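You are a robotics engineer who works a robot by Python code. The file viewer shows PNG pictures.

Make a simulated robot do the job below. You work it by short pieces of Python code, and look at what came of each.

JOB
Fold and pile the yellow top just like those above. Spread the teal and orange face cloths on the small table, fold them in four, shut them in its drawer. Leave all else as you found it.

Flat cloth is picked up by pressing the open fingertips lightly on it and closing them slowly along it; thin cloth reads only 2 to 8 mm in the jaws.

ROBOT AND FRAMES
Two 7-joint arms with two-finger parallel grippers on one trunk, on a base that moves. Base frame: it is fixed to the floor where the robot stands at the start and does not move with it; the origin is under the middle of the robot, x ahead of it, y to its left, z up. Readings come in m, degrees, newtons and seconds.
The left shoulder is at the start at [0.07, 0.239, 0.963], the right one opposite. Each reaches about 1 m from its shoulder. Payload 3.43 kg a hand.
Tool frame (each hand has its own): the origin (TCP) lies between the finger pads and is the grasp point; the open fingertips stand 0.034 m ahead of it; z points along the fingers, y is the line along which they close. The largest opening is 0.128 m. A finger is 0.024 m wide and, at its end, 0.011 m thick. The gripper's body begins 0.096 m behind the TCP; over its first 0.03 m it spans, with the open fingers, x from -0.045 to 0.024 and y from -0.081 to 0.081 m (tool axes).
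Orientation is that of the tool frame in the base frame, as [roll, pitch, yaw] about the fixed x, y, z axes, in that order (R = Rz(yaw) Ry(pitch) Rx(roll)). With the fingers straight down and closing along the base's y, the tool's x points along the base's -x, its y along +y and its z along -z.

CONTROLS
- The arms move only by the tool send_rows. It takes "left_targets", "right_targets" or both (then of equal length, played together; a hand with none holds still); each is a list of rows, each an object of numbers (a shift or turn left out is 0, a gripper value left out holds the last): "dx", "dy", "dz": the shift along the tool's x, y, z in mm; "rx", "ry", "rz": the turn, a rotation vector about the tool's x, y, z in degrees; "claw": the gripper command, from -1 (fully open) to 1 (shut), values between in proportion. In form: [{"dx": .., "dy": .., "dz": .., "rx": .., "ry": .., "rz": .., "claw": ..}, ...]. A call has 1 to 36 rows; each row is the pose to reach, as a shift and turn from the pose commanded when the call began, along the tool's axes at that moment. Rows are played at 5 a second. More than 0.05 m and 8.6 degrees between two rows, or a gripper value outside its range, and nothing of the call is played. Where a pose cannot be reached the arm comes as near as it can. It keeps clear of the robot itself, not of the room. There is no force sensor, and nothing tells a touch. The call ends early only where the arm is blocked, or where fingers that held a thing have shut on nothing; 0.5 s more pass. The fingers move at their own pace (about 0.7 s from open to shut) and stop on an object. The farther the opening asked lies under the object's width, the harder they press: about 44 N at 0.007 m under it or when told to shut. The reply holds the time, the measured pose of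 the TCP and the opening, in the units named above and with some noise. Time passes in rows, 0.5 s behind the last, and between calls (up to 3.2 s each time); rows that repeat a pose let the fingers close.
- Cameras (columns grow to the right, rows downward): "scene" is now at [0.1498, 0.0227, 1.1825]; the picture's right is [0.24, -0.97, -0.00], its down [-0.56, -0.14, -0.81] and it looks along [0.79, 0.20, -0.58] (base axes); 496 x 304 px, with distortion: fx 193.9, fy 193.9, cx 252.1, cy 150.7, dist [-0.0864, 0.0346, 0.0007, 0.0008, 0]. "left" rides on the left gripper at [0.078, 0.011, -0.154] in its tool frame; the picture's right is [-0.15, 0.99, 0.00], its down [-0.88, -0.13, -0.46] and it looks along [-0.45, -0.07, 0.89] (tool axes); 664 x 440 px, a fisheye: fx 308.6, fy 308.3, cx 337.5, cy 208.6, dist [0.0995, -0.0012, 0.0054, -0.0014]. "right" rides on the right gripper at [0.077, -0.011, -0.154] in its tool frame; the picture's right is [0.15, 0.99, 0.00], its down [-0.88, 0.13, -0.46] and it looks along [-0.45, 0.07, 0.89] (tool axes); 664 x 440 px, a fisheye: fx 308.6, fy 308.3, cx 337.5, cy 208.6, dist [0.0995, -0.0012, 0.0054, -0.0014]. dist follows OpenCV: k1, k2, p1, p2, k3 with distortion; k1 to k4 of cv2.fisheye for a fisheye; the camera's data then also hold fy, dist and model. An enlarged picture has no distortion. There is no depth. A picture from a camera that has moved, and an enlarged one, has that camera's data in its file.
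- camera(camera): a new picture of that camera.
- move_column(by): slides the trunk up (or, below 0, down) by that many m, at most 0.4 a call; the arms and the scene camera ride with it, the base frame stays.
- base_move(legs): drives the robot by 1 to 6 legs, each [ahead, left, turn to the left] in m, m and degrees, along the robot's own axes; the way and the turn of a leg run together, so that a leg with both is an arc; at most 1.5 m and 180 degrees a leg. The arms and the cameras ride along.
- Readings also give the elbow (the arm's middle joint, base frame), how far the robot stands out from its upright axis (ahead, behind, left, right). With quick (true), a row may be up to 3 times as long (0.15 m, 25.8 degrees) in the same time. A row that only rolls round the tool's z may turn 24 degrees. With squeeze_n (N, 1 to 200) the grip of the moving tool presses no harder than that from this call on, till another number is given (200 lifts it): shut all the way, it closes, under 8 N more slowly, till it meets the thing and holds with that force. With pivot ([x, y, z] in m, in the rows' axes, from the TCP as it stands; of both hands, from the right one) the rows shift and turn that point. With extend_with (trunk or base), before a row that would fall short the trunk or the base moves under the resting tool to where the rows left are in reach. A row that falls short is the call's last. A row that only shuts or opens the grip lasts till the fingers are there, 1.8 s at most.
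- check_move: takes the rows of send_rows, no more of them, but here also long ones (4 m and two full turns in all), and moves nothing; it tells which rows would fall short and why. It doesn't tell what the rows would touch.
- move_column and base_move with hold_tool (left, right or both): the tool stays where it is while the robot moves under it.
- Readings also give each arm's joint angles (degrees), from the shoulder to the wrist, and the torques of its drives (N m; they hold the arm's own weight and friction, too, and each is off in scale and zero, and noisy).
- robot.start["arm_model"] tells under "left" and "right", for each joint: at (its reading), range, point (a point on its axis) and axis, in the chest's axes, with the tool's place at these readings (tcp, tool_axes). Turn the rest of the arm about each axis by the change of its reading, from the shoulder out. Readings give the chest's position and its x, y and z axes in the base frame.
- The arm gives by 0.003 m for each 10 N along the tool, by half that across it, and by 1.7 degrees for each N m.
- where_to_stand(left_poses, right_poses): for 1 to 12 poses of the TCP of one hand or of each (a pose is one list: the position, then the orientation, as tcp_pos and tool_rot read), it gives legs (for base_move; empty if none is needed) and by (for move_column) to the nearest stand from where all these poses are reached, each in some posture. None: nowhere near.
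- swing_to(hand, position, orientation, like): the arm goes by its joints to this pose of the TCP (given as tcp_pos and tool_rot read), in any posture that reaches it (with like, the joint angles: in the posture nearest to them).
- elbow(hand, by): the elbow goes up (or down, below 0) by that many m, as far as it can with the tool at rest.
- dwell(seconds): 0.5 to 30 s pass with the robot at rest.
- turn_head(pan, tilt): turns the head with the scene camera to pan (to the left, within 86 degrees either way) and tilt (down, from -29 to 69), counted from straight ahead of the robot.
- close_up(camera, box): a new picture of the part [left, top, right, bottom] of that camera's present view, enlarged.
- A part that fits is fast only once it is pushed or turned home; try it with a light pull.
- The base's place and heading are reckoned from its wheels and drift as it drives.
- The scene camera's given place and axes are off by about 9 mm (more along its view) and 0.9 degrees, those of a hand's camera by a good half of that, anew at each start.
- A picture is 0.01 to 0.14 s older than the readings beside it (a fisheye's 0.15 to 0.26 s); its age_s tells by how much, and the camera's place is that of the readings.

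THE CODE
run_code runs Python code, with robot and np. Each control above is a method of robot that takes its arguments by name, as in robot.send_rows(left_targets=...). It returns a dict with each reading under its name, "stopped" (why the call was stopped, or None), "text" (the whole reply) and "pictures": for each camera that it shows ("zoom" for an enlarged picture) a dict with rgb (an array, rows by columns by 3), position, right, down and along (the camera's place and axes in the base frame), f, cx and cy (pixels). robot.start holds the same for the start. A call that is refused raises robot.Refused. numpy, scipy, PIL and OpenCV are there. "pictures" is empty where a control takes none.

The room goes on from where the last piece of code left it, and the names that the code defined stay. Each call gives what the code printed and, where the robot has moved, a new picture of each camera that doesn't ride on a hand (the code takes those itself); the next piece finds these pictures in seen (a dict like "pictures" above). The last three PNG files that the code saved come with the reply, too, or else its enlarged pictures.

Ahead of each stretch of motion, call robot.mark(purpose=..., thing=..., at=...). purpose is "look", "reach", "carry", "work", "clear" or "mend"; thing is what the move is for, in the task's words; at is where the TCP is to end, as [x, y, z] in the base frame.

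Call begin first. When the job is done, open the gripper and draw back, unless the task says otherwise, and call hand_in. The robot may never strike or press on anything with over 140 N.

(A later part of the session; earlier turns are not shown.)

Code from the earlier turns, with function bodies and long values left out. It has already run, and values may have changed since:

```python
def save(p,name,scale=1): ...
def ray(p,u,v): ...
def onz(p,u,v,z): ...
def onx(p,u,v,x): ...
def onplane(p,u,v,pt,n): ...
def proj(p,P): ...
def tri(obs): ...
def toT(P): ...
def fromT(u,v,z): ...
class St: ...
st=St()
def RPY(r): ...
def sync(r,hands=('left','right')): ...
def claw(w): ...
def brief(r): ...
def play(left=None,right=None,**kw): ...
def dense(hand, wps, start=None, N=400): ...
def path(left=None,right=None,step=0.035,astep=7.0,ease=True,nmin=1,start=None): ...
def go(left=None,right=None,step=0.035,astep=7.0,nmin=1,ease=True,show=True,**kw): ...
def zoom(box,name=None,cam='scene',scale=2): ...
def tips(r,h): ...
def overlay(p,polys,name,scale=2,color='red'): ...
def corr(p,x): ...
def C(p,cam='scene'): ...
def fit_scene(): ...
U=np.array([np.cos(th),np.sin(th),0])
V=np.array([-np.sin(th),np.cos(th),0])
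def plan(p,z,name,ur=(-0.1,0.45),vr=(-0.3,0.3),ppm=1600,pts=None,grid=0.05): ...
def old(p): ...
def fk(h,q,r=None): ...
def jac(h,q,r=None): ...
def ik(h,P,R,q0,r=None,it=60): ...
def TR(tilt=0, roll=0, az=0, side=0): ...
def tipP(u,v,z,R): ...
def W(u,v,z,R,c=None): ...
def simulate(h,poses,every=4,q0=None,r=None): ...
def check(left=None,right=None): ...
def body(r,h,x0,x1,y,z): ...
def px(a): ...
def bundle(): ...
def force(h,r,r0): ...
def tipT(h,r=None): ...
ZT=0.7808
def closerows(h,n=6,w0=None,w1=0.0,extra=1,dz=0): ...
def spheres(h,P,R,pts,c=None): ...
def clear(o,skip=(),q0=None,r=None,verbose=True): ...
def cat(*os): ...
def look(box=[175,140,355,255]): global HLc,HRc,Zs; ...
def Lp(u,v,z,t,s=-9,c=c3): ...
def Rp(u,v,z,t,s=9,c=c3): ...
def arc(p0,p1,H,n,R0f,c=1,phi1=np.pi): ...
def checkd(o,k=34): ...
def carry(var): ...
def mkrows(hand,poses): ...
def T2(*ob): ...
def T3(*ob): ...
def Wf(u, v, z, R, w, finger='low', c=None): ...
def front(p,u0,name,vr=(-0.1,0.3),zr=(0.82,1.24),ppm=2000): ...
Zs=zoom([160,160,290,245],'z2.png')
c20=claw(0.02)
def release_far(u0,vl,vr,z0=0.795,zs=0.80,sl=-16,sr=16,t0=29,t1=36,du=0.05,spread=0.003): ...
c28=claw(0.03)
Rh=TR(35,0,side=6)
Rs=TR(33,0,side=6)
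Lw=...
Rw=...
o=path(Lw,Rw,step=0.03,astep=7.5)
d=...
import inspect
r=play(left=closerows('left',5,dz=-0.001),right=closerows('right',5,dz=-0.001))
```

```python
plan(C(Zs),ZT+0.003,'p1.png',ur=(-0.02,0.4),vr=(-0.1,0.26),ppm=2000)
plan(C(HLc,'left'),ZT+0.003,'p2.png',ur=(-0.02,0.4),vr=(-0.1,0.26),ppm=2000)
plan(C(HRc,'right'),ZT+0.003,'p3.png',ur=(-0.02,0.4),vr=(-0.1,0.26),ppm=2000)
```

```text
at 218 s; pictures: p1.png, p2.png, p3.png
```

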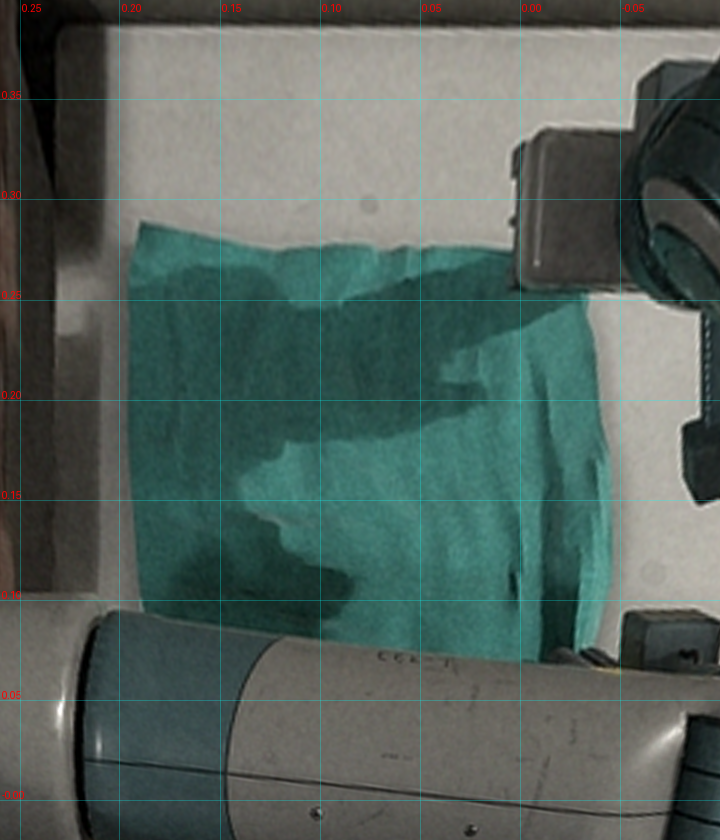

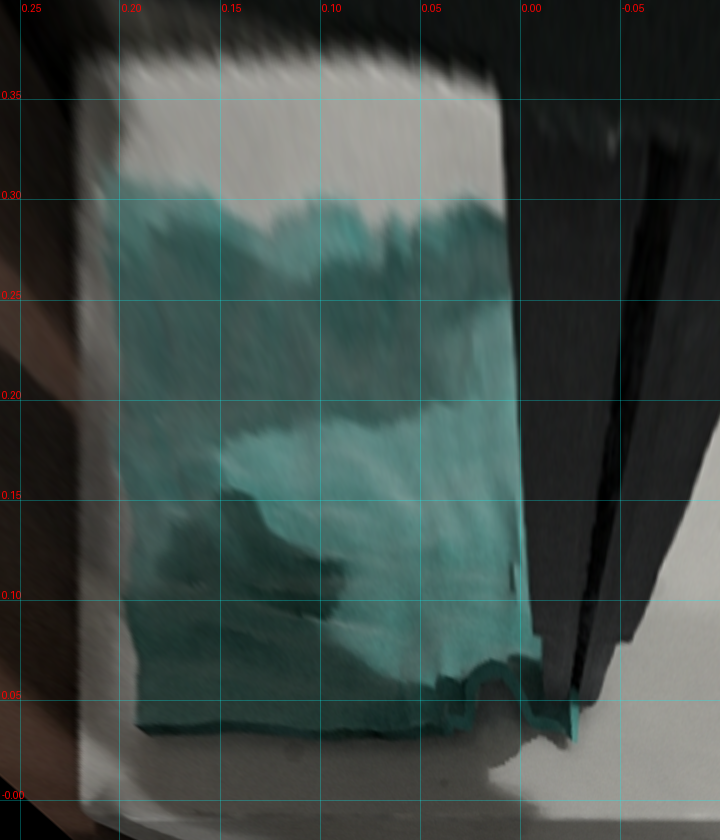

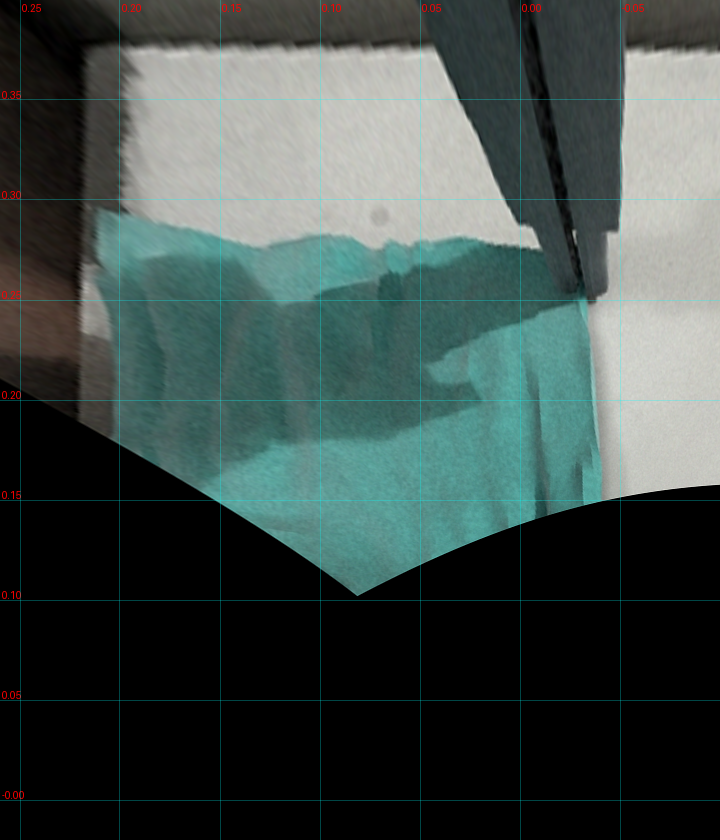

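```python
def Rl(k): return TR(35,0,side=6+8*k)
def Rr(k): return TR(33+9*np.sin(np.pi*k)**0.6+2*k,0,side=6+8*k) if 0<k<1 else TR(33+2*k,0,side=6+8*k)
n=14
oL=arc((0.058,-0.0255,0.789),(0.061,0.174,0.800),0.068,n,Rl)
oR=arc((0.2645,-0.032,0.789),(0.272,0.176,0.800),0.068,n,Rr)
o={'left':oL,'right':oR}
clear(o); checkd(o)
for h in o:
    ps=[st.cmd[h]]+[(p,R) for p,R,c in o[h]]
    print([round(np.degrees((ps[i][1].inv()*ps[i+1][1]).magnitude()),1) for i in range(n)],[round(np.linalg.norm(ps[i][0]-ps[i+1][0]),3) for i in range(n)])
```

```text
left joint margins [114.  20.  53.  28. 146.   2.  78.] end [  49.   19.  -94.  113.   13. -106.   94.]
right joint margins [105.  28.  89.  48. 141.  44. 117.] end [ 42.   5. -58.  75.  17. -64.  53.]
{('right', 'shelf'): (0.032, 'wrist', 11), ('arms',): (0.005, 'body', 'fore', 6)}
every row is in reach
[np.float64(0.1), np.float64(0.2), np.float64(0.4), np.float64(0.6), np.float64(0.8), np.float64(1.0), np.float64(1.0), np.float64(1.0), np.float64(1.0), np.float64(0.8), np.float64(0.6), np.float64(0.4), np.float64(0.2), np.float64(0.1)] [np.float64(0.013), np.float64(0.014), np.float64(0.016), np.float64(0.019), np.float64(0.022), np.float64(0.024), np.float64(0.026), np.float64(0.025), np.float64(0.024), np.float64(0.021), np.float64(0.018), np.float64(0.016), np.float64(0.013), np.float64(0.011)]
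[np.float64(0.9), np.float64(1.4), np.float64(1.8), np.float64(2.0), np.float64(2.0), np.float64(1.7), np.float64(1.3), np.float64(1.1), np.float64(1.4), np.float64(1.7), np.float64(1.7), np.float64(1.6), np.float64(1.3), np.float64(0.9)] [np.float64(0.013), np.float64(0.013), np.float64(0.016), np.float64(0.019), np.float64(0.023), np.float64(0.025), np.float64(0.027), np.float64(0.026), np.float64(0.025), np.float64(0.022), np.float64(0.019), np.float64(0.015), np.float64(0.013), np.float64(0.011)]
at 218 s; pictures: scene
```

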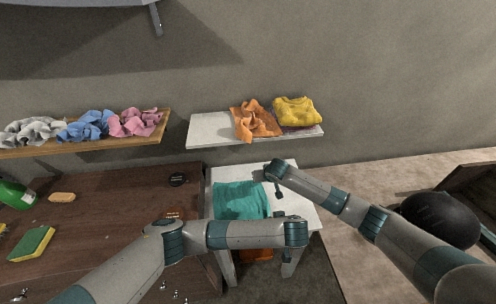

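```python
for (tl,sl,tr,sr) in [(0,0,3,8),(3,0,3,8),(5,2,4,12),(5,-2,4,14),(8,0,5,12)]:
    Rl=lambda k: TR(35+tl*np.sin(np.pi*min(k,.5)),0,side=6+sl*k)
    Rr=lambda k: TR(33+tr*np.sin(np.pi*k)+1*k,0,side=6+sr*np.sin(np.pi*min(k,.5)))
    oL=arc((0.058,-0.0255,0.789),(0.061,0.174,0.800),0.066,n,Rl)
    oR=arc((0.2645,-0.032,0.789),(0.272,0.176,0.800),0.066,n,Rr)
    print(tl,sl,tr,sr); clear({'left':oL,'right':oR})
```

```text
0 0 3 8
left joint margins [114.  20.  54.  25. 146.   6.  78.] end [ 48.  24. -93. 117.  12. -98.  93.]
right joint margins [105.  28.  89.  51. 138.  44. 119.] end [ 43.   5. -58.  75.  19. -64.  53.]
{('left', 'dresser'): (0.051, 'body', 13), ('right', 'shelf'): (0.016, 'wrist', 9), ('arms',): (0.033, 'body', 'fore', 1)}
3 0 3 8
left joint margins [114.  20.  52.  24. 150.   6.  77.] end [ 48.  24. -95. 117.   9. -98.  95.]
right joint margins [105.  28.  89.  51. 138.  44. 119.] end [ 43.   5. -58.  75.  19. -64.  53.]
{('left', 'dresser'): (0.047, 'body', 13), ('right', 'shelf'): (0.016, 'wrist', 9), ('arms',): (0.034, 'body', 'fore', 1)}
5 2 4 12
left joint margins [114.  20.  50.  25. 150.   5.  76.] end [  48.   23.  -97.  116.    7. -100.   96.]
right joint margins [105.  29.  90.  50. 136.  45. 122.] end [ 42.   6. -57.  75.  22. -61.  50.]
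{('left', 'dresser'): (0.047, 'body', 13), ('right', 'shelf'): (0.016, 'wrist', 9), ('arms',): (0.035, 'body', 'fore', 1)}
5 -2 4 14
left joint margins [114.  20.  50.  23. 150.   6.  76.] end [ 48.  25. -97. 118.   6. -96.  96.]
right joint margins [105.  30.  90.  50. 134.  46. 123.] end [ 41.   7. -57.  76.  24. -59.  48.]
{('left', 'dresser'): (0.041, 'body', 13), ('right', 'shelf'): (0.015, 'wrist', 9), ('arms',): (0.035, 'body', 'fore', 0)}
8 0 5 12
left joint margins [114.  20.  48.  24. 150.   5.  74.] end [ 49.  24. -99. 117.   3. -99.  98.]
right joint margins [105.  29.  90.  50. 137.  46. 122.] end [ 42.   6. -57.  75.  22. -61.  50.]
{('left', 'dresser'): (0.039, 'body', 13), ('right', 'shelf'): (0.017, 'wrist', 10), ('arms',): (0.035, 'body', 'fore', 0)}
at 218 s; pictures: none, as the robot has not moved
```

```python
tl,sl,tr,sr=5,2,5,10
Rl=lambda k: TR(35+tl*np.sin(np.pi*min(k,.5))-3*max(0,2*k-1),0,side=6+sl*k)
Rr=lambda k: TR(33+tr*np.sin(np.pi*k)+3*k,0,side=6+sr*np.sin(np.pi*min(k,.5)))
oL=arc((0.058,-0.0255,0.789),(0.061,0.174,0.800),0.064,n,Rl)
oR=arc((0.2645,-0.032,0.789),(0.272,0.176,0.800),0.064,n,Rr)
o={'left':oL,'right':oR}; clear(o)
robot.mark(purpose='work',thing='teal face cloth, first fold',at=[float(x) for x in oR[-1][0]])
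r=play(**o); brief(r)
look([185,152,345,252])
```

```text
left joint margins [114.  20.  52.  25. 150.   5.  77.] end [  49.   23.  -95.  116.   10. -100.   95.]
right joint margins [105.  29.  89.  50. 139.  45. 120.] end [ 41.   6. -58.  76.  18. -61.  52.]
{('left', 'dresser'): (0.051, 'body', 13), ('right', 'shelf'): (0.026, 'wrist', 2), ('arms',): (0.034, 'body', 'fore', 0)}
t 221.5 stopped None
 left T[0.0413 0.1693 0.8288] rot[ 172.1   37.5 -174.3] w 0.0031 elbowT [-0.0949  0.4736  1.041 ] q[  48.6   22.9  -95.   117.1    9.7 -101.1   95.1]
 right T[0.2512 0.1666 0.8267] rot[ 164.1   35.8 -174.4] w 0.0025 elbowT [-0.1    -0.1588  0.999 ] q[ 40.8   5.9 -57.3  77.6  17.4 -62.6  52. ]
at 221 s; pictures: scene, z3.png, z1.png, z2.png
```

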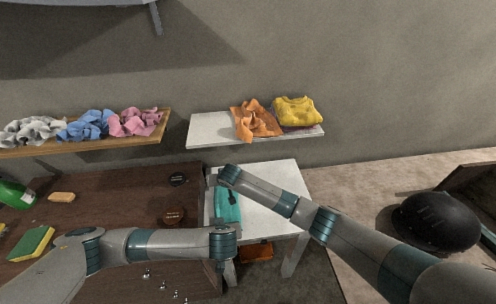

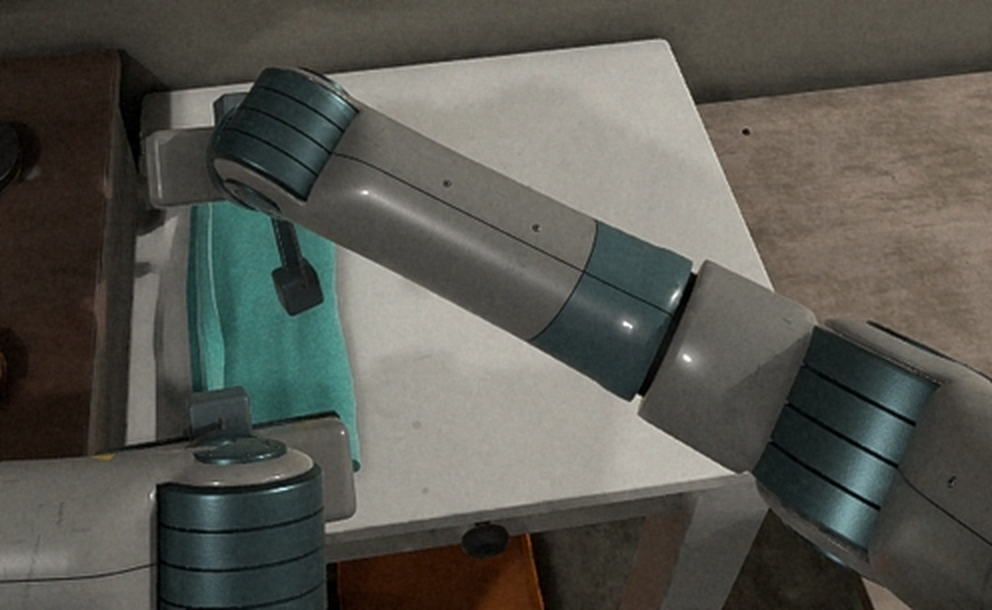

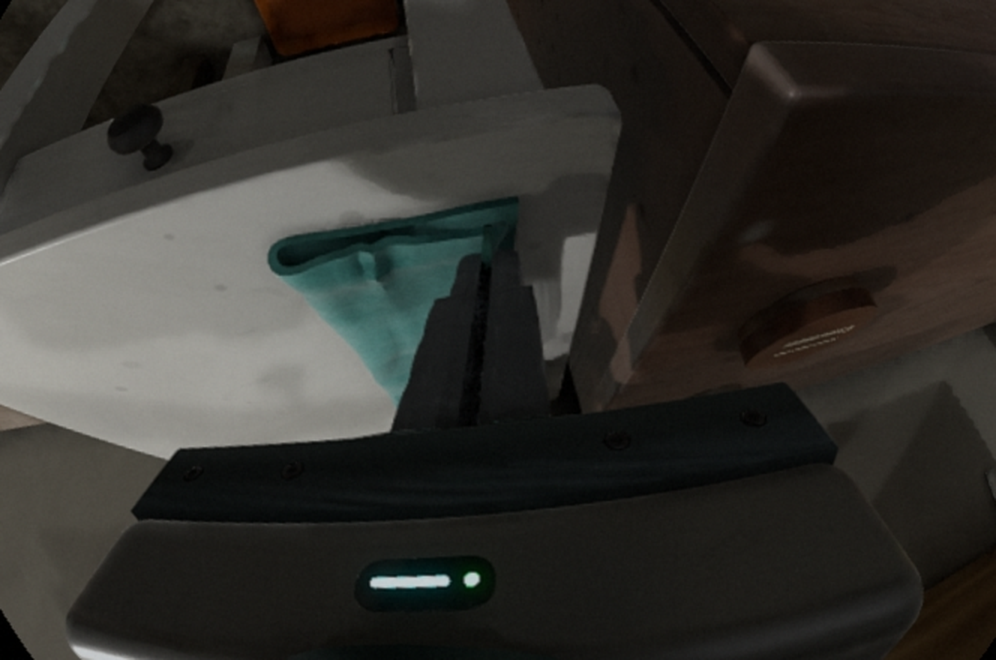

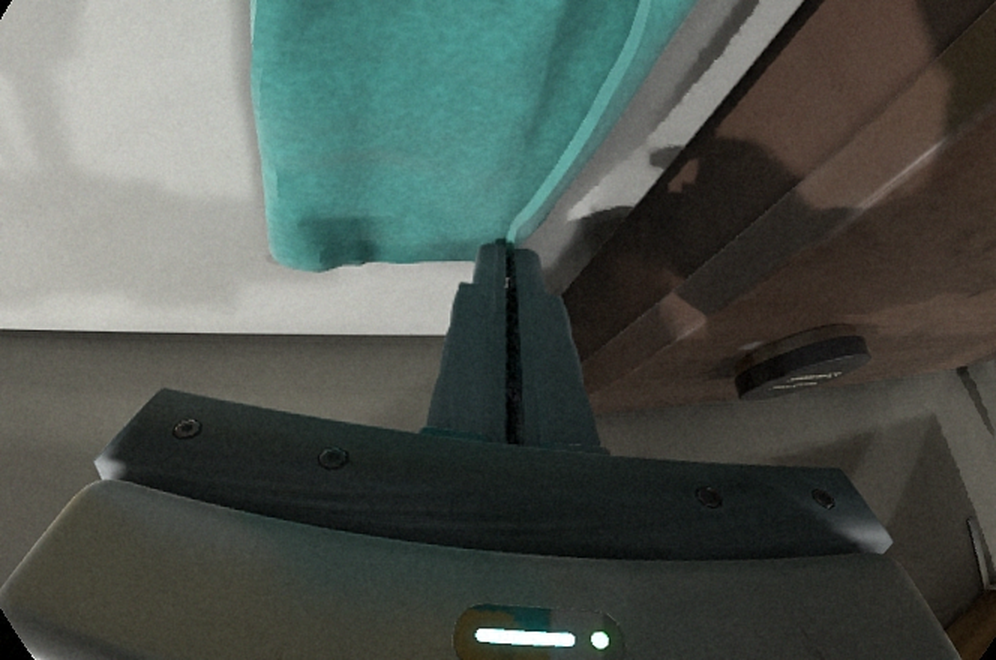

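```python
c20=claw(0.02)
RL=TR(37,0,side=8); RR=TR(36,0,side=16)
a={'left':[W(0.061,0.177,0.7975,RL,1),W(0.061,0.183,0.798,RL,c20),W(0.061,0.187,0.798,RL,c20)],
   'right':[W(0.272,0.179,0.7985,RR,1),W(0.272,0.185,0.800,RR,c20),W(0.272,0.189,0.8005,RR,c20)]}
b=path([W(0.061,0.208,0.798,RL,c20),W(0.060,0.214,0.815,RL,c20)],[W(0.272,0.210,0.8005,RR,c20),W(0.270,0.215,0.817,RR,c20)],step=0.012,ease=False,start={h:a[h][-1] for h in a})
c30=claw(0.032)
RL2=TR(6,90,side=-6); RR2=TR(6,-90,side=15)
c=path([W(0.055,0.212,0.84,TR(32,15,side=5),c20),W(0.045,0.195,0.845,TR(18,58,side=-3),c30),W(0.040,0.176,0.822,RL2,c30)],
       [W(0.245,0.18,0.838,TR(35,-12,side=16),c20),W(0.15,0.095,0.85,TR(22,-52,side=17),c30),W(0.040,0.088,0.822,RR2,c30)],step=0.03,astep=7.5,start={h:b[h][-1] for h in b})
o=cat(a,b,c); print(len(o['left'])); clear(o); checkd(o)
clear(cat(a,b))
```

```text
22
left joint margins [ 95.  46.  39.  19. 103.  15.  77.] end [  75.   29. -108.  113.   61.  -66.    1.]
right joint margins [107.  24.  67.  33. 111.  37. 119.] end [ 53.  27. -80. 111.  53. -78. -11.]
{('left', 'dresser'): (0.01, 'finger', 6), ('right', 'shelf'): (0.032, 'wrist', 6), ('right', 'dresser'): (0.016, 'finger', 5), ('right', 'tin'): (0.052, 'body', 5), ('arms',): (0.035, 'body', 'body', 21)}
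every row is in reach
left joint margins [115.  46.  52.  23. 153.  15.  77.] end [  50.   28.  -94.  121.   11. -100.   94.]
right joint margins [107.  24.  89.  68. 147.  51. 119.] end [ 42.   2. -58.  75.  16. -64.  53.]
{('left', 'dresser'): (0.01, 'finger', 6), ('right', 'shelf'): (0.032, 'wrist', 6), ('right', 'dresser'): (0.016, 'finger', 5), ('right', 'tin'): (0.052, 'body', 5), ('arms',): (0.055, 'body', 'fore', 0)}
at 221 s; pictures: scene
```

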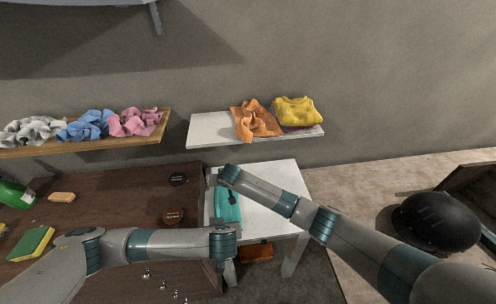

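```python
b=path([W(0.061,0.206,0.798,RL,c20),W(0.060,0.209,0.815,RL,c20)],[W(0.272,0.208,0.8005,RR,c20),W(0.270,0.211,0.817,RR,c20)],step=0.012,ease=False,start={h:a[h][-1] for h in a})
RL2=TR(6,90,side=-6); RR2=TR(6,-90,side=11)
c=path([W(0.055,0.207,0.84,TR(32,15,side=5),c20),W(0.045,0.192,0.845,TR(18,58,side=-3),c30),W(0.040,0.176,0.822,RL2,c30)],
       [W(0.245,0.18,0.838,TR(35,-12,side=16),c20),W(0.15,0.095,0.85,TR(22,-52,side=15),c30),W(0.040,0.088,0.822,RR2,c30)],step=0.03,astep=7.5,start={h:b[h][-1] for h in b})
clear(cat(a,b,c))
robot.mark(purpose='clear',thing='teal face cloth, first fold',at=[float(x) for x in b['right'][-1][0]])
r=play(**cat(a,b)); 
robot.mark(purpose='reach',thing='teal face cloth, near edge',at=[float(x) for x in c['right'][-1][0]])
r=play(**c); brief(r)
look([185,152,345,252])
```

```text
left joint margins [ 95.  46.  39.  19. 103.  15.  77.] end [  75.   29. -108.  113.   61.  -67.    1.]
right joint margins [107.  25.  66.  34. 111.  33. 119.] end [ 54.  25. -81. 110.  53. -82.  -9.]
{('left', 'dresser'): (0.014, 'finger', 5), ('right', 'shelf'): (0.032, 'wrist', 6), ('right', 'dresser'): (0.02, 'finger', 5), ('right', 'tin'): (0.054, 'body', 4), ('arms',): (0.024, 'body', 'body', 21)}
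t 227.2 stopped None
 left T[0.0367 0.1797 0.8557] rot[174.    6.2  94.8] w 0.0302 elbowT [-0.028   0.5225  1.201 ] q[  74.8   29.7 -107.7  113.6   60.4  -66.9    0.9]
 right T[0.0365 0.0805 0.8552] rot[-173.7   10.7  -83.3] w 0.0305 elbowT [-0.0637 -0.2948  1.082 ] q[ 54.3  25.1 -81.6 110.9  52.4 -82.4  -7.9]
at 227 s; pictures: scene, z3.png, z1.png, z2.png
```

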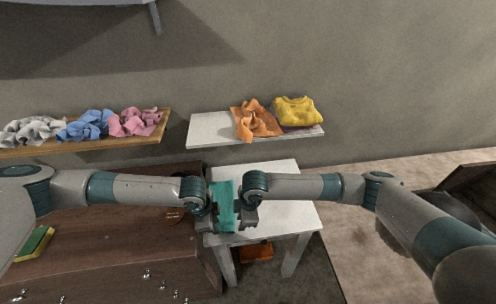

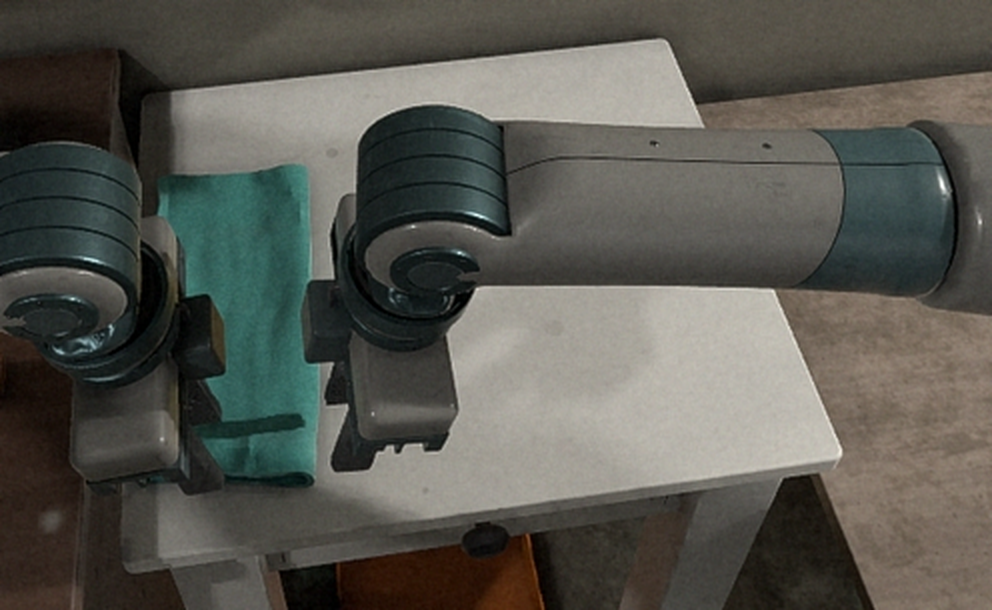

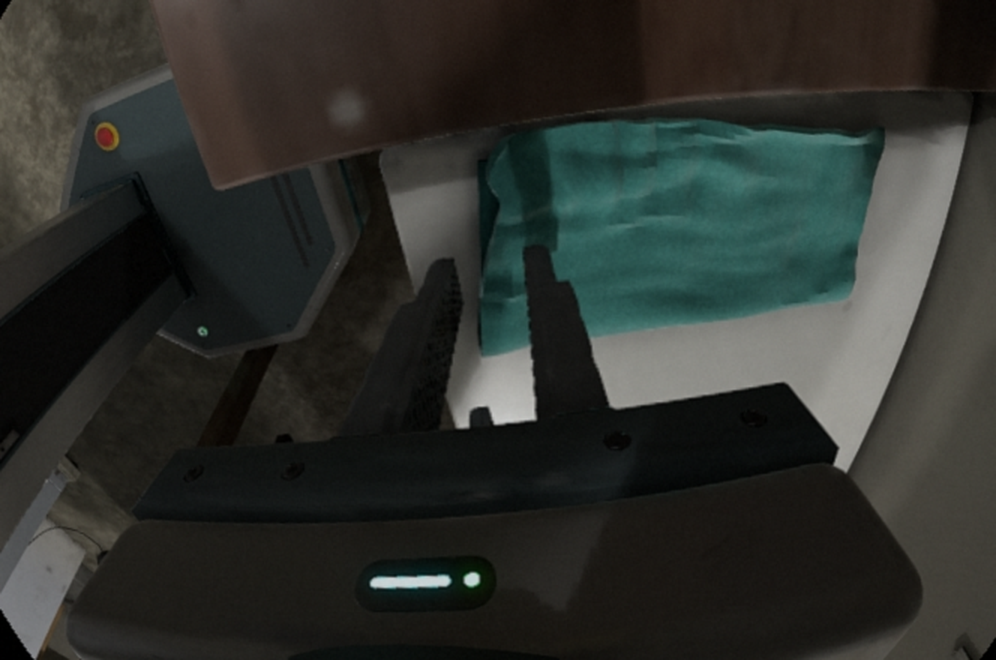

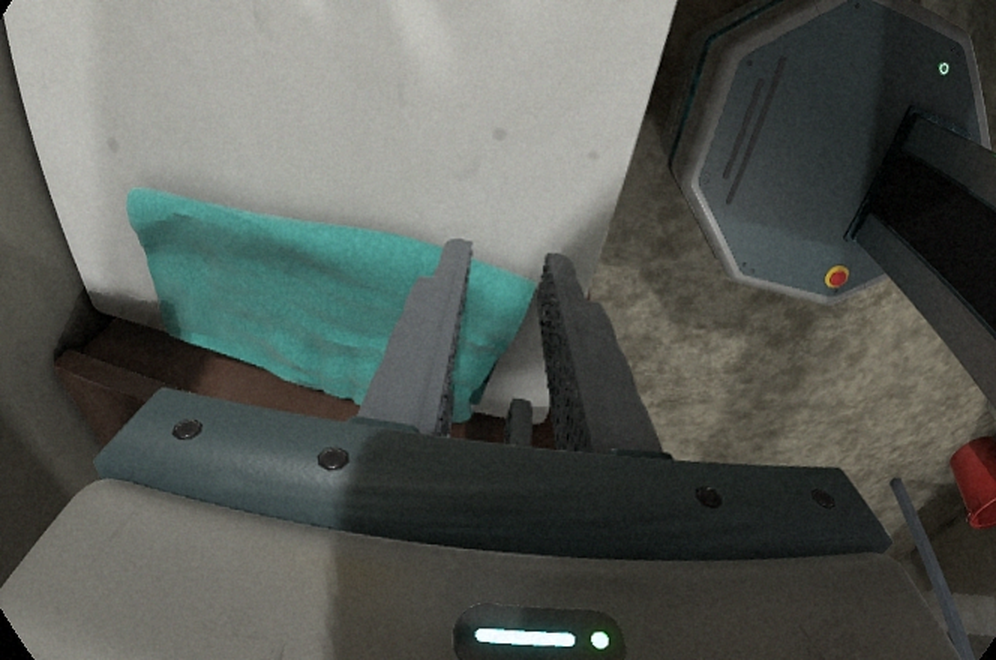

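```python
plan(C(Zs),ZT+0.006,'p1.png',ur=(-0.02,0.33),vr=(0.0,0.26),ppm=2600)
plan(C(HLc,'left'),ZT+0.006,'p2.png',ur=(-0.02,0.33),vr=(0.0,0.26),ppm=2600)
zl=zoom([290,60,460,250],'p3.png',cam='left',scale=1.5)
```

```text
at 227 s; pictures: p1.png, p2.png, p3.png
```

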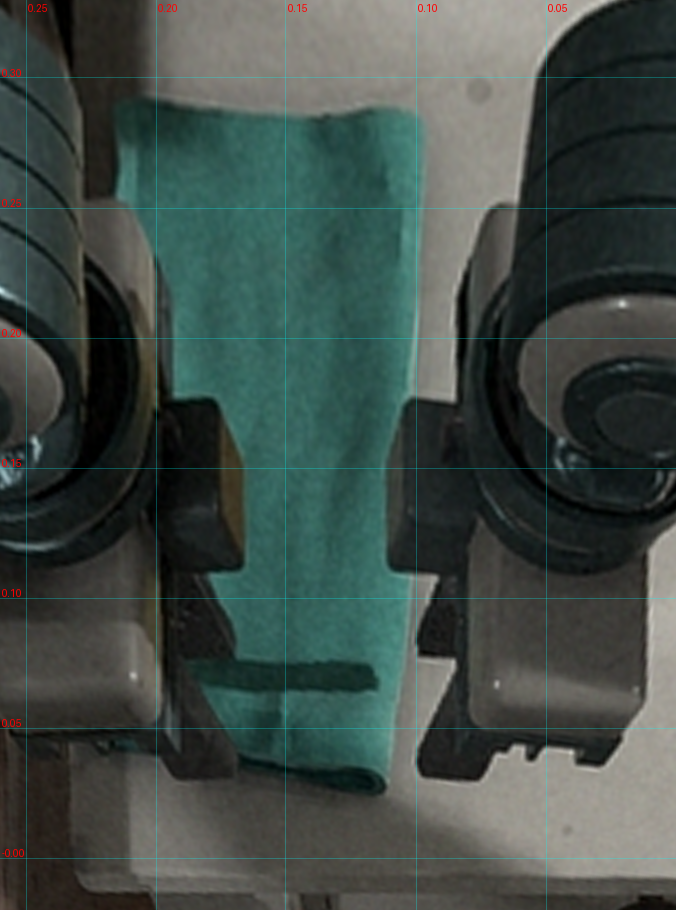

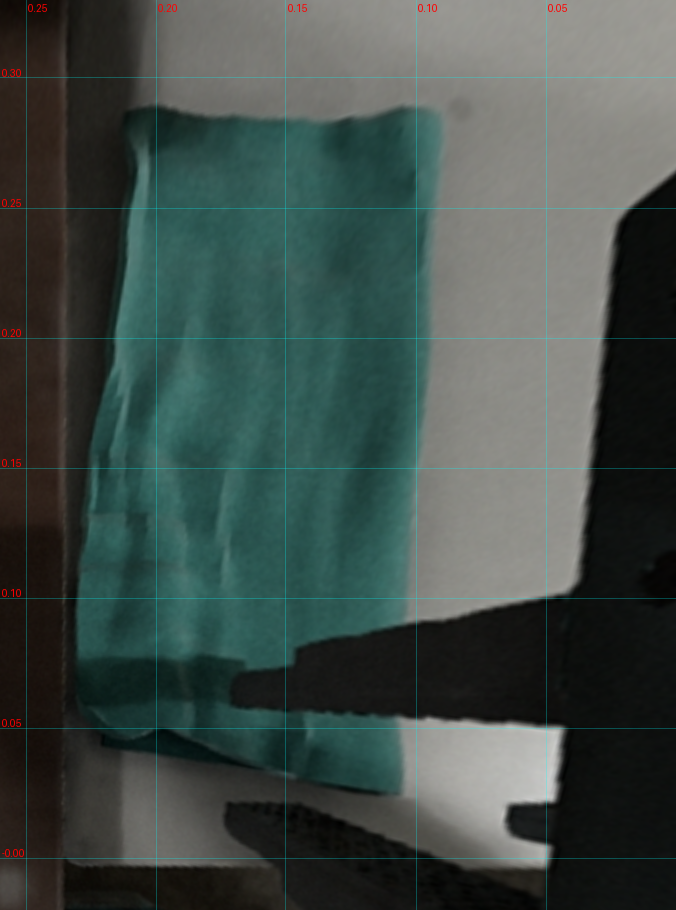

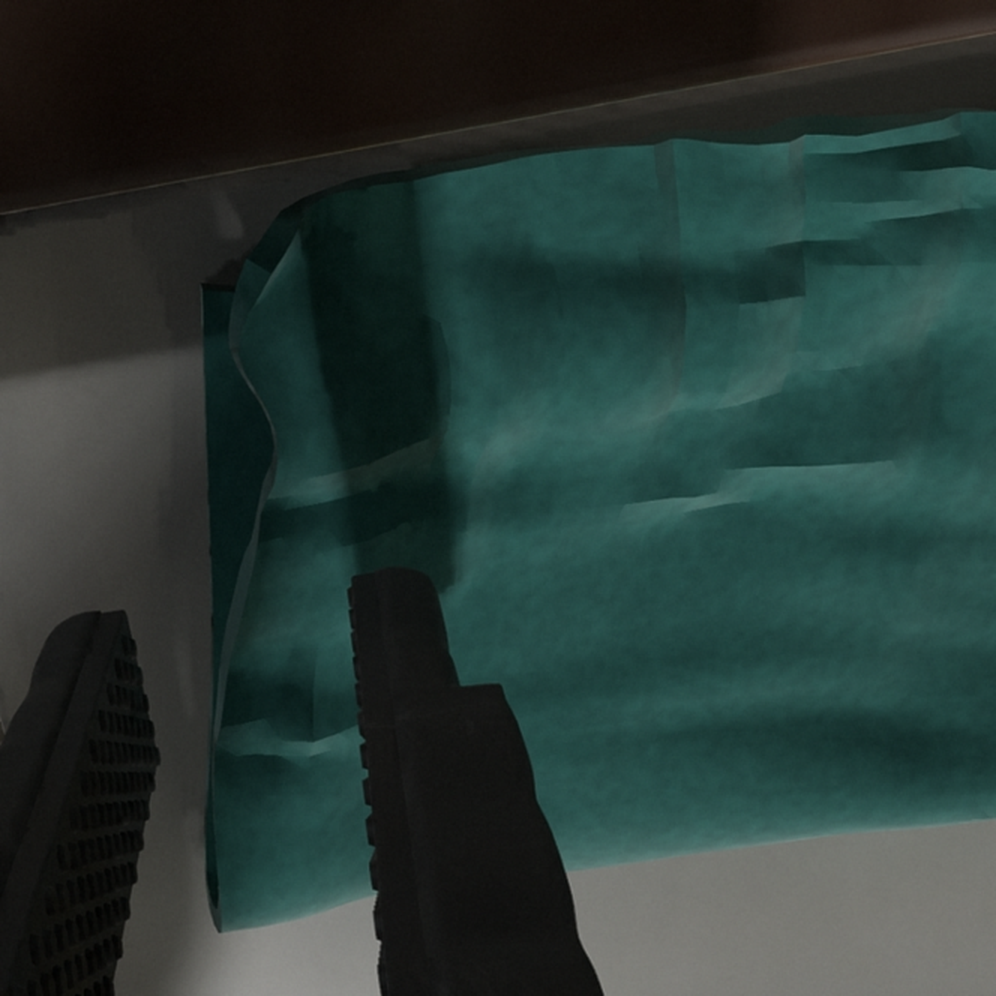

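```python
RL3=TR(8,90,az=-6,side=-7); RR3=TR(8,-90,az=-6,side=16)
wl,wr=0.038,0.035
o=path([W(0.052,0.198,0.803,RL3,claw(wl)),W(0.053,0.200,0.7862,RL3,claw(wl))],[W(0.039,0.124,0.804,RR3,claw(wr)),W(0.039,0.127,0.7870,RR3,claw(wr))],step=0.014)
clear(o); checkd(o)
r0=st.last
robot.mark(purpose='reach',thing='teal face cloth, near edge',at=[float(x) for x in o['right'][-1][0]])
r=play(**o); brief(r)
for h in o: print(h,tipT(h),force(h,r,r0))
look([185,152,345,252])
```

```text
left joint margins [ 95.  53.  37.  31. 104.  49. 163.] end [  73.   32. -110.  110.   57.  -60.   -9.]
right joint margins [115.  45.  65.  34. 112.  33. 165.] end [ 49.  22. -82. 107.  44. -76.  -3.]
{('left', 'dresser'): (0.022, 'finger', 5), ('arms',): (0.024, 'body', 'body', 0)}
every row is in reach
t 229.1 stopped None
 left T[0.0483 0.2042 0.8197] rot[171.8   6.9  88.6] w 0.0372 elbowT [-0.0404  0.5397  1.191 ] q[  73.    32.2 -110.8  110.3   56.6  -60.1   -7.7]
 right T[0.0334 0.1177 0.8197] rot[-171.5   15.7  -88.3] w 0.0344 elbowT [-0.0819 -0.274   1.048 ] q[ 49.   22.2 -81.7 107.7  43.9 -76.9  -2.4]
left [0.0526 0.1996 0.7863] [-0.6512  0.057   3.3624]
right [0.039  0.1265 0.7873] [ 1.2683 -0.8901  2.4916]
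at 229 s; pictures: scene, z3.png, z1.png, z2.png
```

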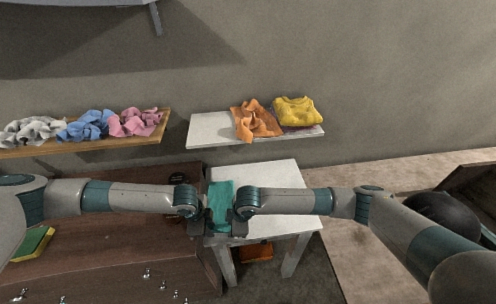

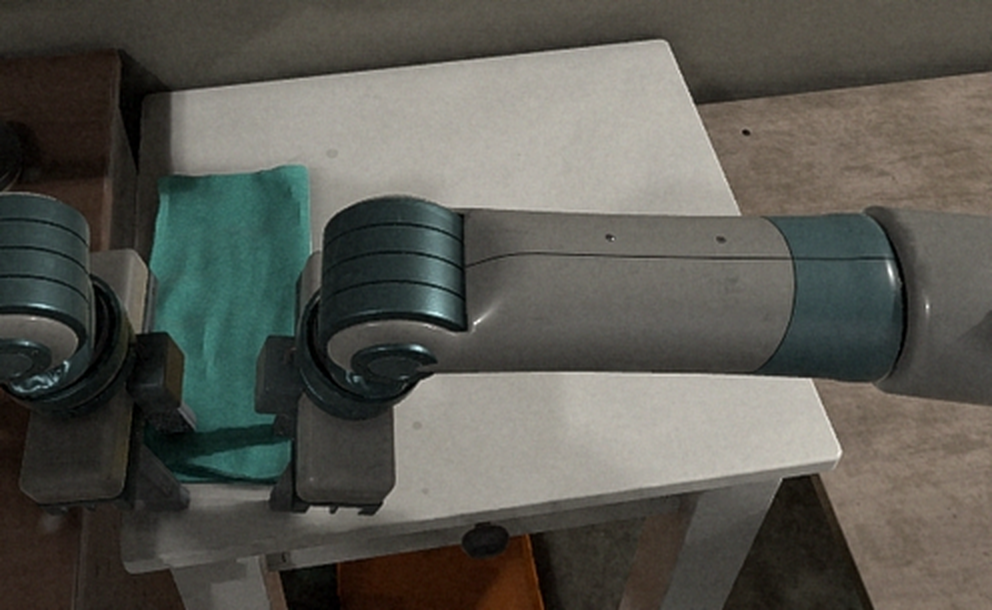

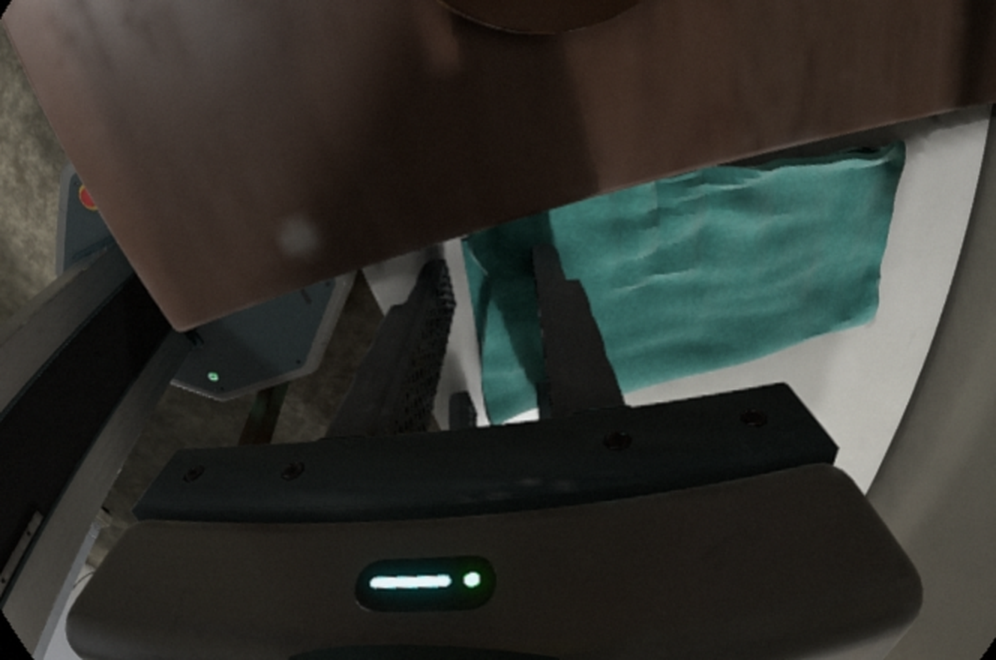

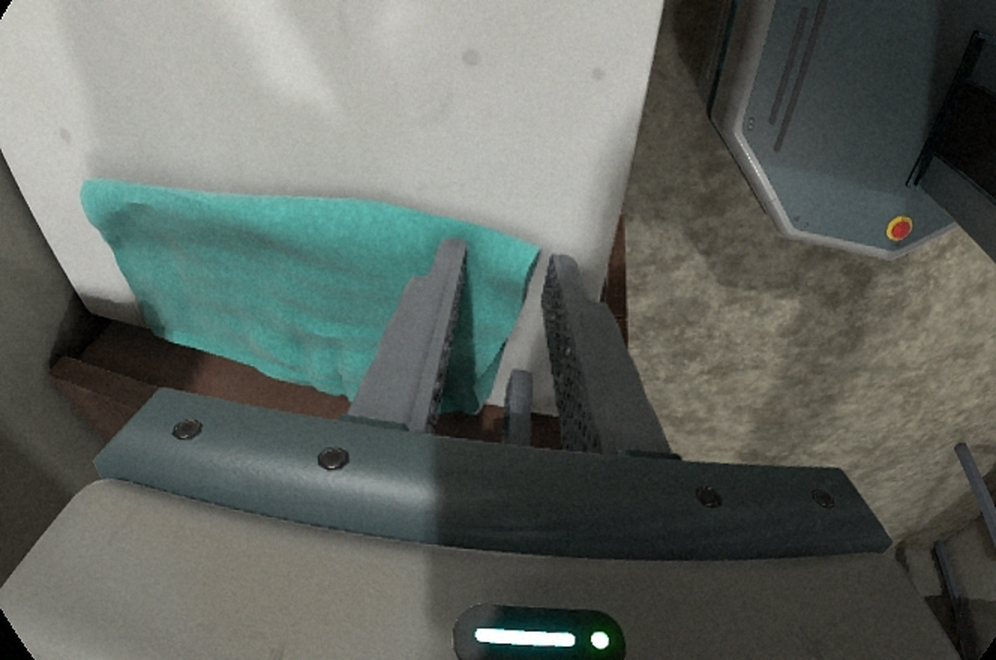

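```python
def close_in(h,dirT,n=6,dz0=-0.001,dz1=-0.002,frac=1.0):
    p,R=st.cmd[h]; c0=st.claw[h]; w0=(1-c0)*0.064
    d=(U*dirT[0]+V*dirT[1]); d=d/np.linalg.norm(d)
    out=[]
    for i in range(1,n+1):
        k=i/n; out.append((p+d*w0/2*k*frac+np.array([0,0,dz0+(dz1-dz0)*k]),R,c0+(1-c0)*k))
    return out+[out[-1]]
dd=(np.cos(np.radians(-6)),np.sin(np.radians(-6)))
r=play(left=close_in('left',dd,frac=0.85),right=close_in('right',dd,frac=0.85)); brief(r)
for h in o: print(h,tipT(h),force(h,r,r0))
look([185,152,345,252])
```

```text
t 230.7 stopped None
 left T[0.0627 0.2011 0.8209] rot[171.9   7.3  88.5] w 0.0053 elbowT [-0.0368  0.5354  1.193 ] q[  73.4   31.5 -110.2  107.5   58.9  -59.   -10.4]
 right T[0.0471 0.1166 0.8207] rot[-171.5   16.1  -88.1] w 0.0062 elbowT [-0.0778 -0.2734  1.052 ] q[ 49.6  22.1 -81.1 105.6  45.2 -75.6  -4.5]
left [0.067  0.1963 0.7875] [-3.0982 -1.9268  9.1403]
right [0.0527 0.1256 0.7884] [-0.8617  0.4882  8.3616]
at 231 s; pictures: scene, z3.png, z1.png, z2.png
```

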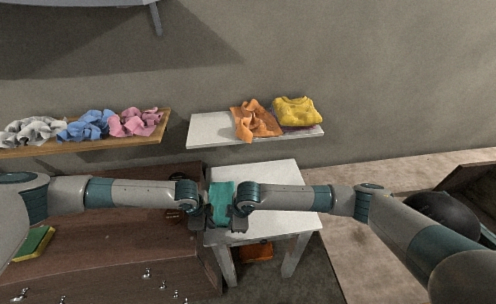

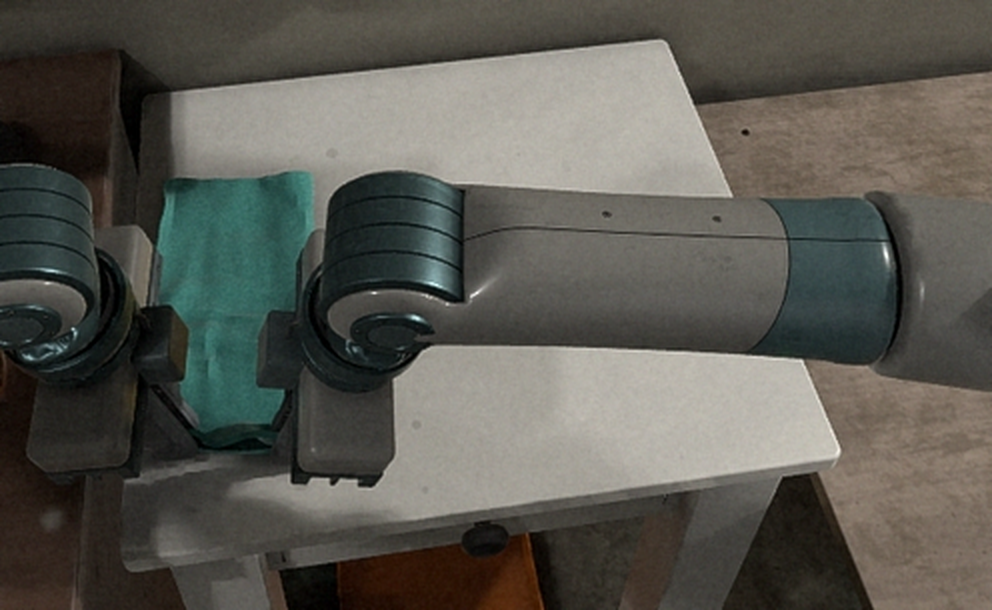

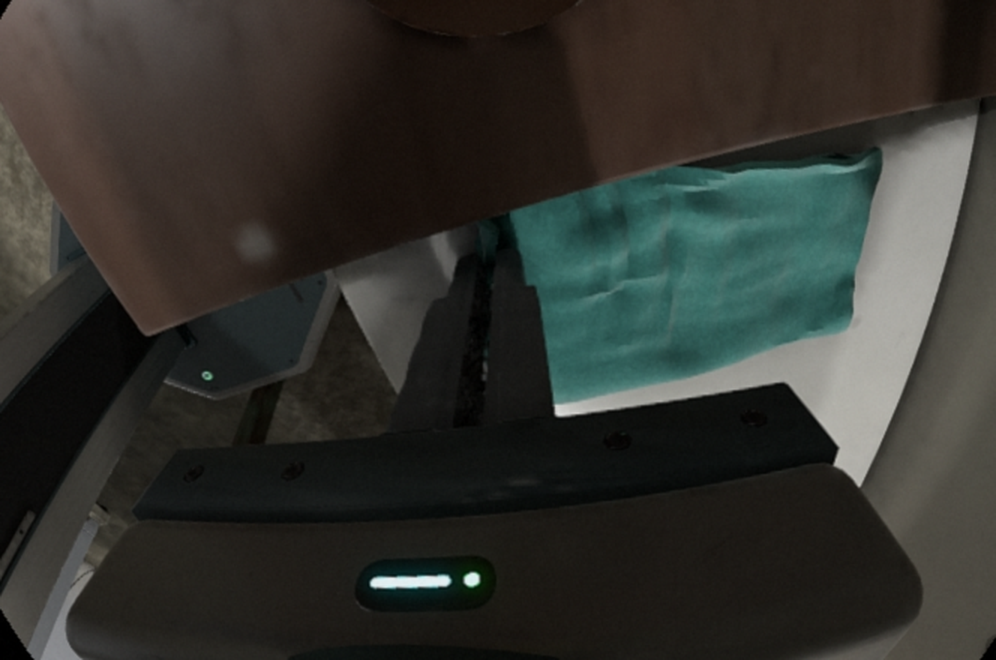

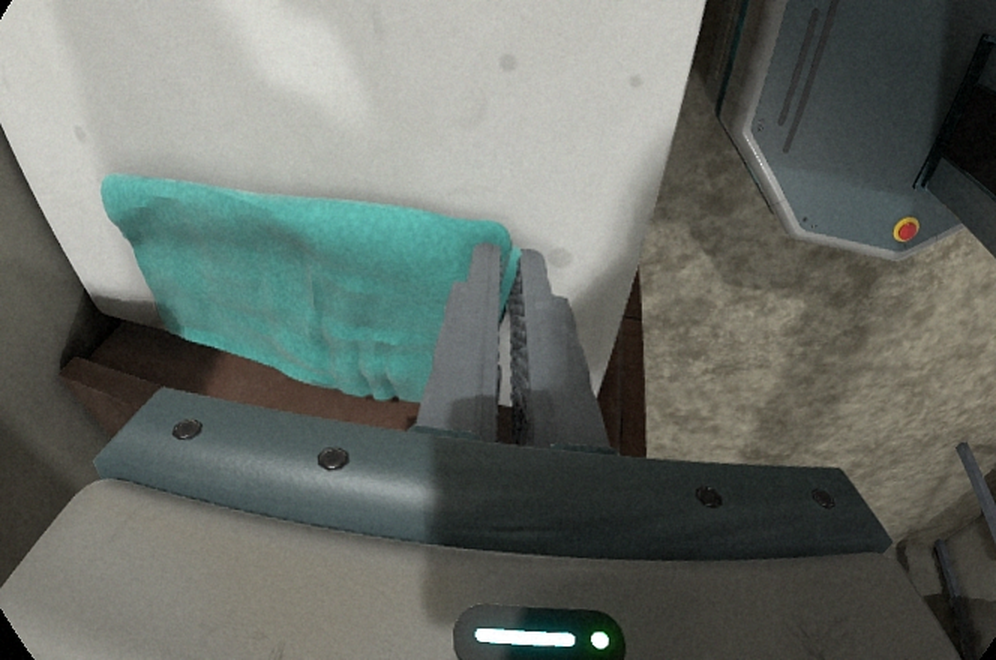

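```python
plan(C(Zs),ZT+0.006,'p1.png',ur=(-0.02,0.33),vr=(0.0,0.26),ppm=2600)
plan(C(HLc,'left'),ZT+0.006,'p2.png',ur=(-0.02,0.33),vr=(0.0,0.26),ppm=2600)
plan(C(HRc,'right'),ZT+0.006,'p3.png',ur=(-0.02,0.33),vr=(0.0,0.26),ppm=2600)
```

```text
at 231 s; pictures: p1.png, p2.png, p3.png
```

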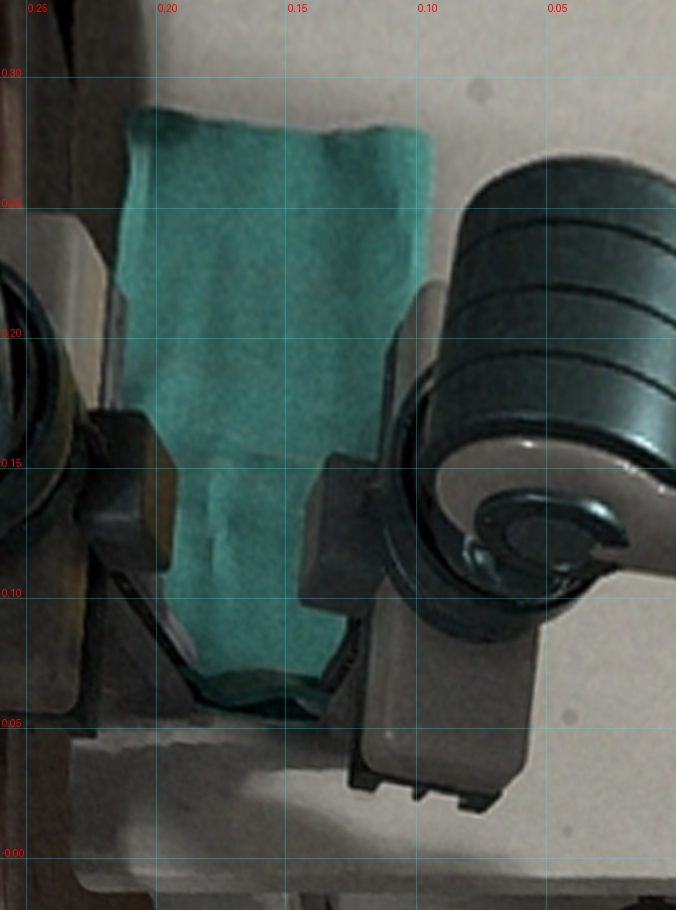

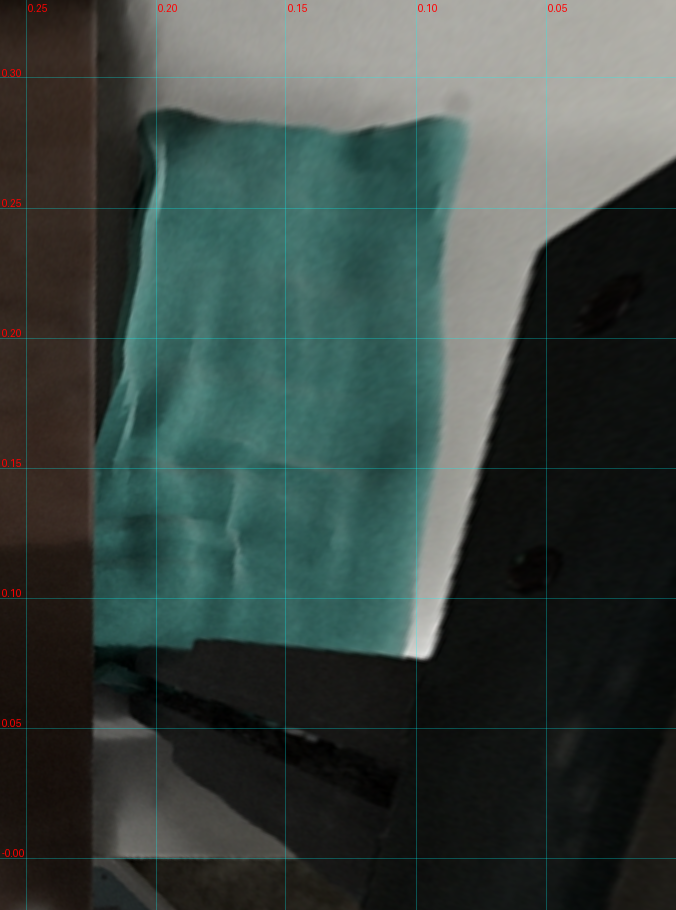

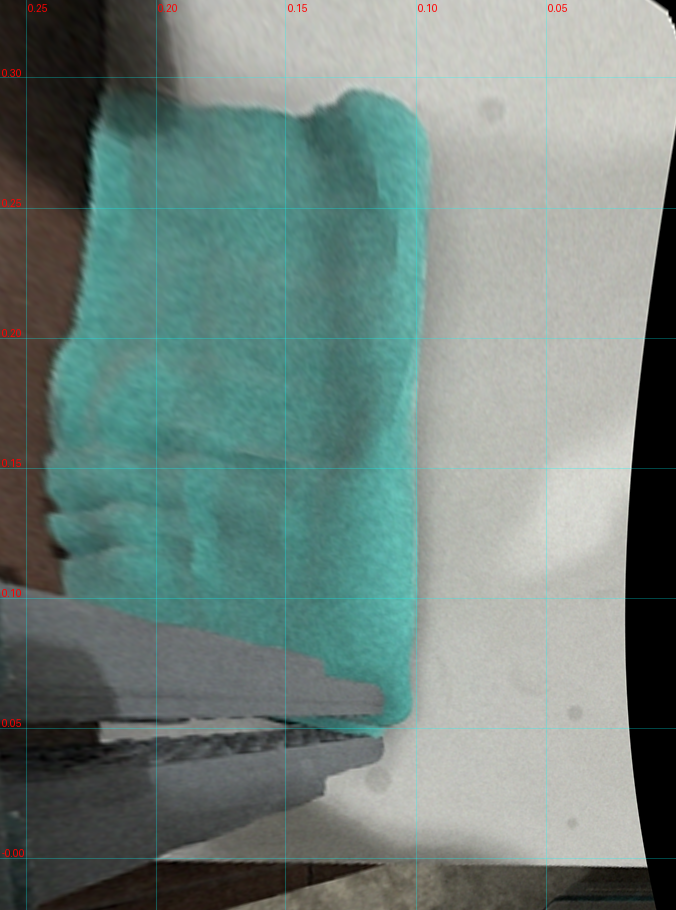

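```python
def tl2(k): return 8+27*np.sin(np.pi/2*min(1,k*1.1))
Rl=lambda k: TR(tl2(k),90,az=-6+3*k,side=-7)
Rr=lambda k: TR(tl2(k),-90,az=-6+3*k,side=16)
n=15
oL=arc((0.0675,0.198,0.787),(0.267,0.187,0.805),0.068,n,Rl)
oR=arc((0.053,0.1256,0.788),(0.263,0.116,0.806),0.072,n,Rr)
o={'left':oL,'right':oR}; clear(o); checkd(o)
```

```text
left joint margins [ 93.  49.  37.  32. 104.  53. 161.] end [  71.   26. -107.   88.   34.  -49.   -5.]
right joint margins [113.  41.  64.  35. 118.  36. 157.] end [ 55.  18. -83.  84.  28. -56. -15.]
{('left', 'shelf'): (0.028, 'body', 9), ('left', 'dresser'): (0.026, 'body', 14), ('left', 'tin'): (0.053, 'body', 14), ('left', 'shelfL'): (0.049, 'fore', 13), ('right', 'shelf'): (0.031, 'body', 9), ('arms',): (0.024, 'body', 'body', 14)}
every row is in reach
at 231 s; pictures: scene
```

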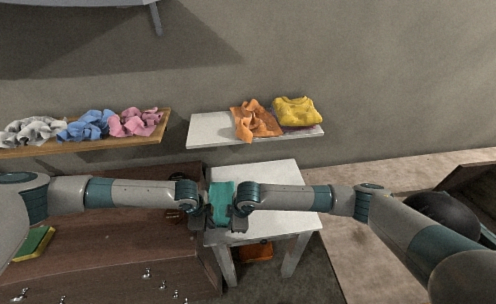

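```python
robot.mark(purpose='work',thing='teal face cloth, second fold',at=[float(x) for x in oR[-1][0]])
r=play(**o); brief(r)
look([185,152,345,252])
```

```text
t 234.4 stopped None
 left T[0.2473 0.1913 0.8334] rot[144.6   5.7  88.3] w 0.0050 elbowT [-0.0252  0.4991  1.175 ] q[  71.1   26.4 -106.6   89.6   33.   -49.9   -4.6]
 right T[0.2432 0.1069 0.8339] rot[-143.8   13.1  -78.5] w 0.0034 elbowT [-0.0491 -0.247   1.079 ] q[ 55.2  18.5 -82.7  85.5  26.8 -57.7 -13.8]
at 234 s; pictures: scene, z3.png, z1.png, z2.png
```

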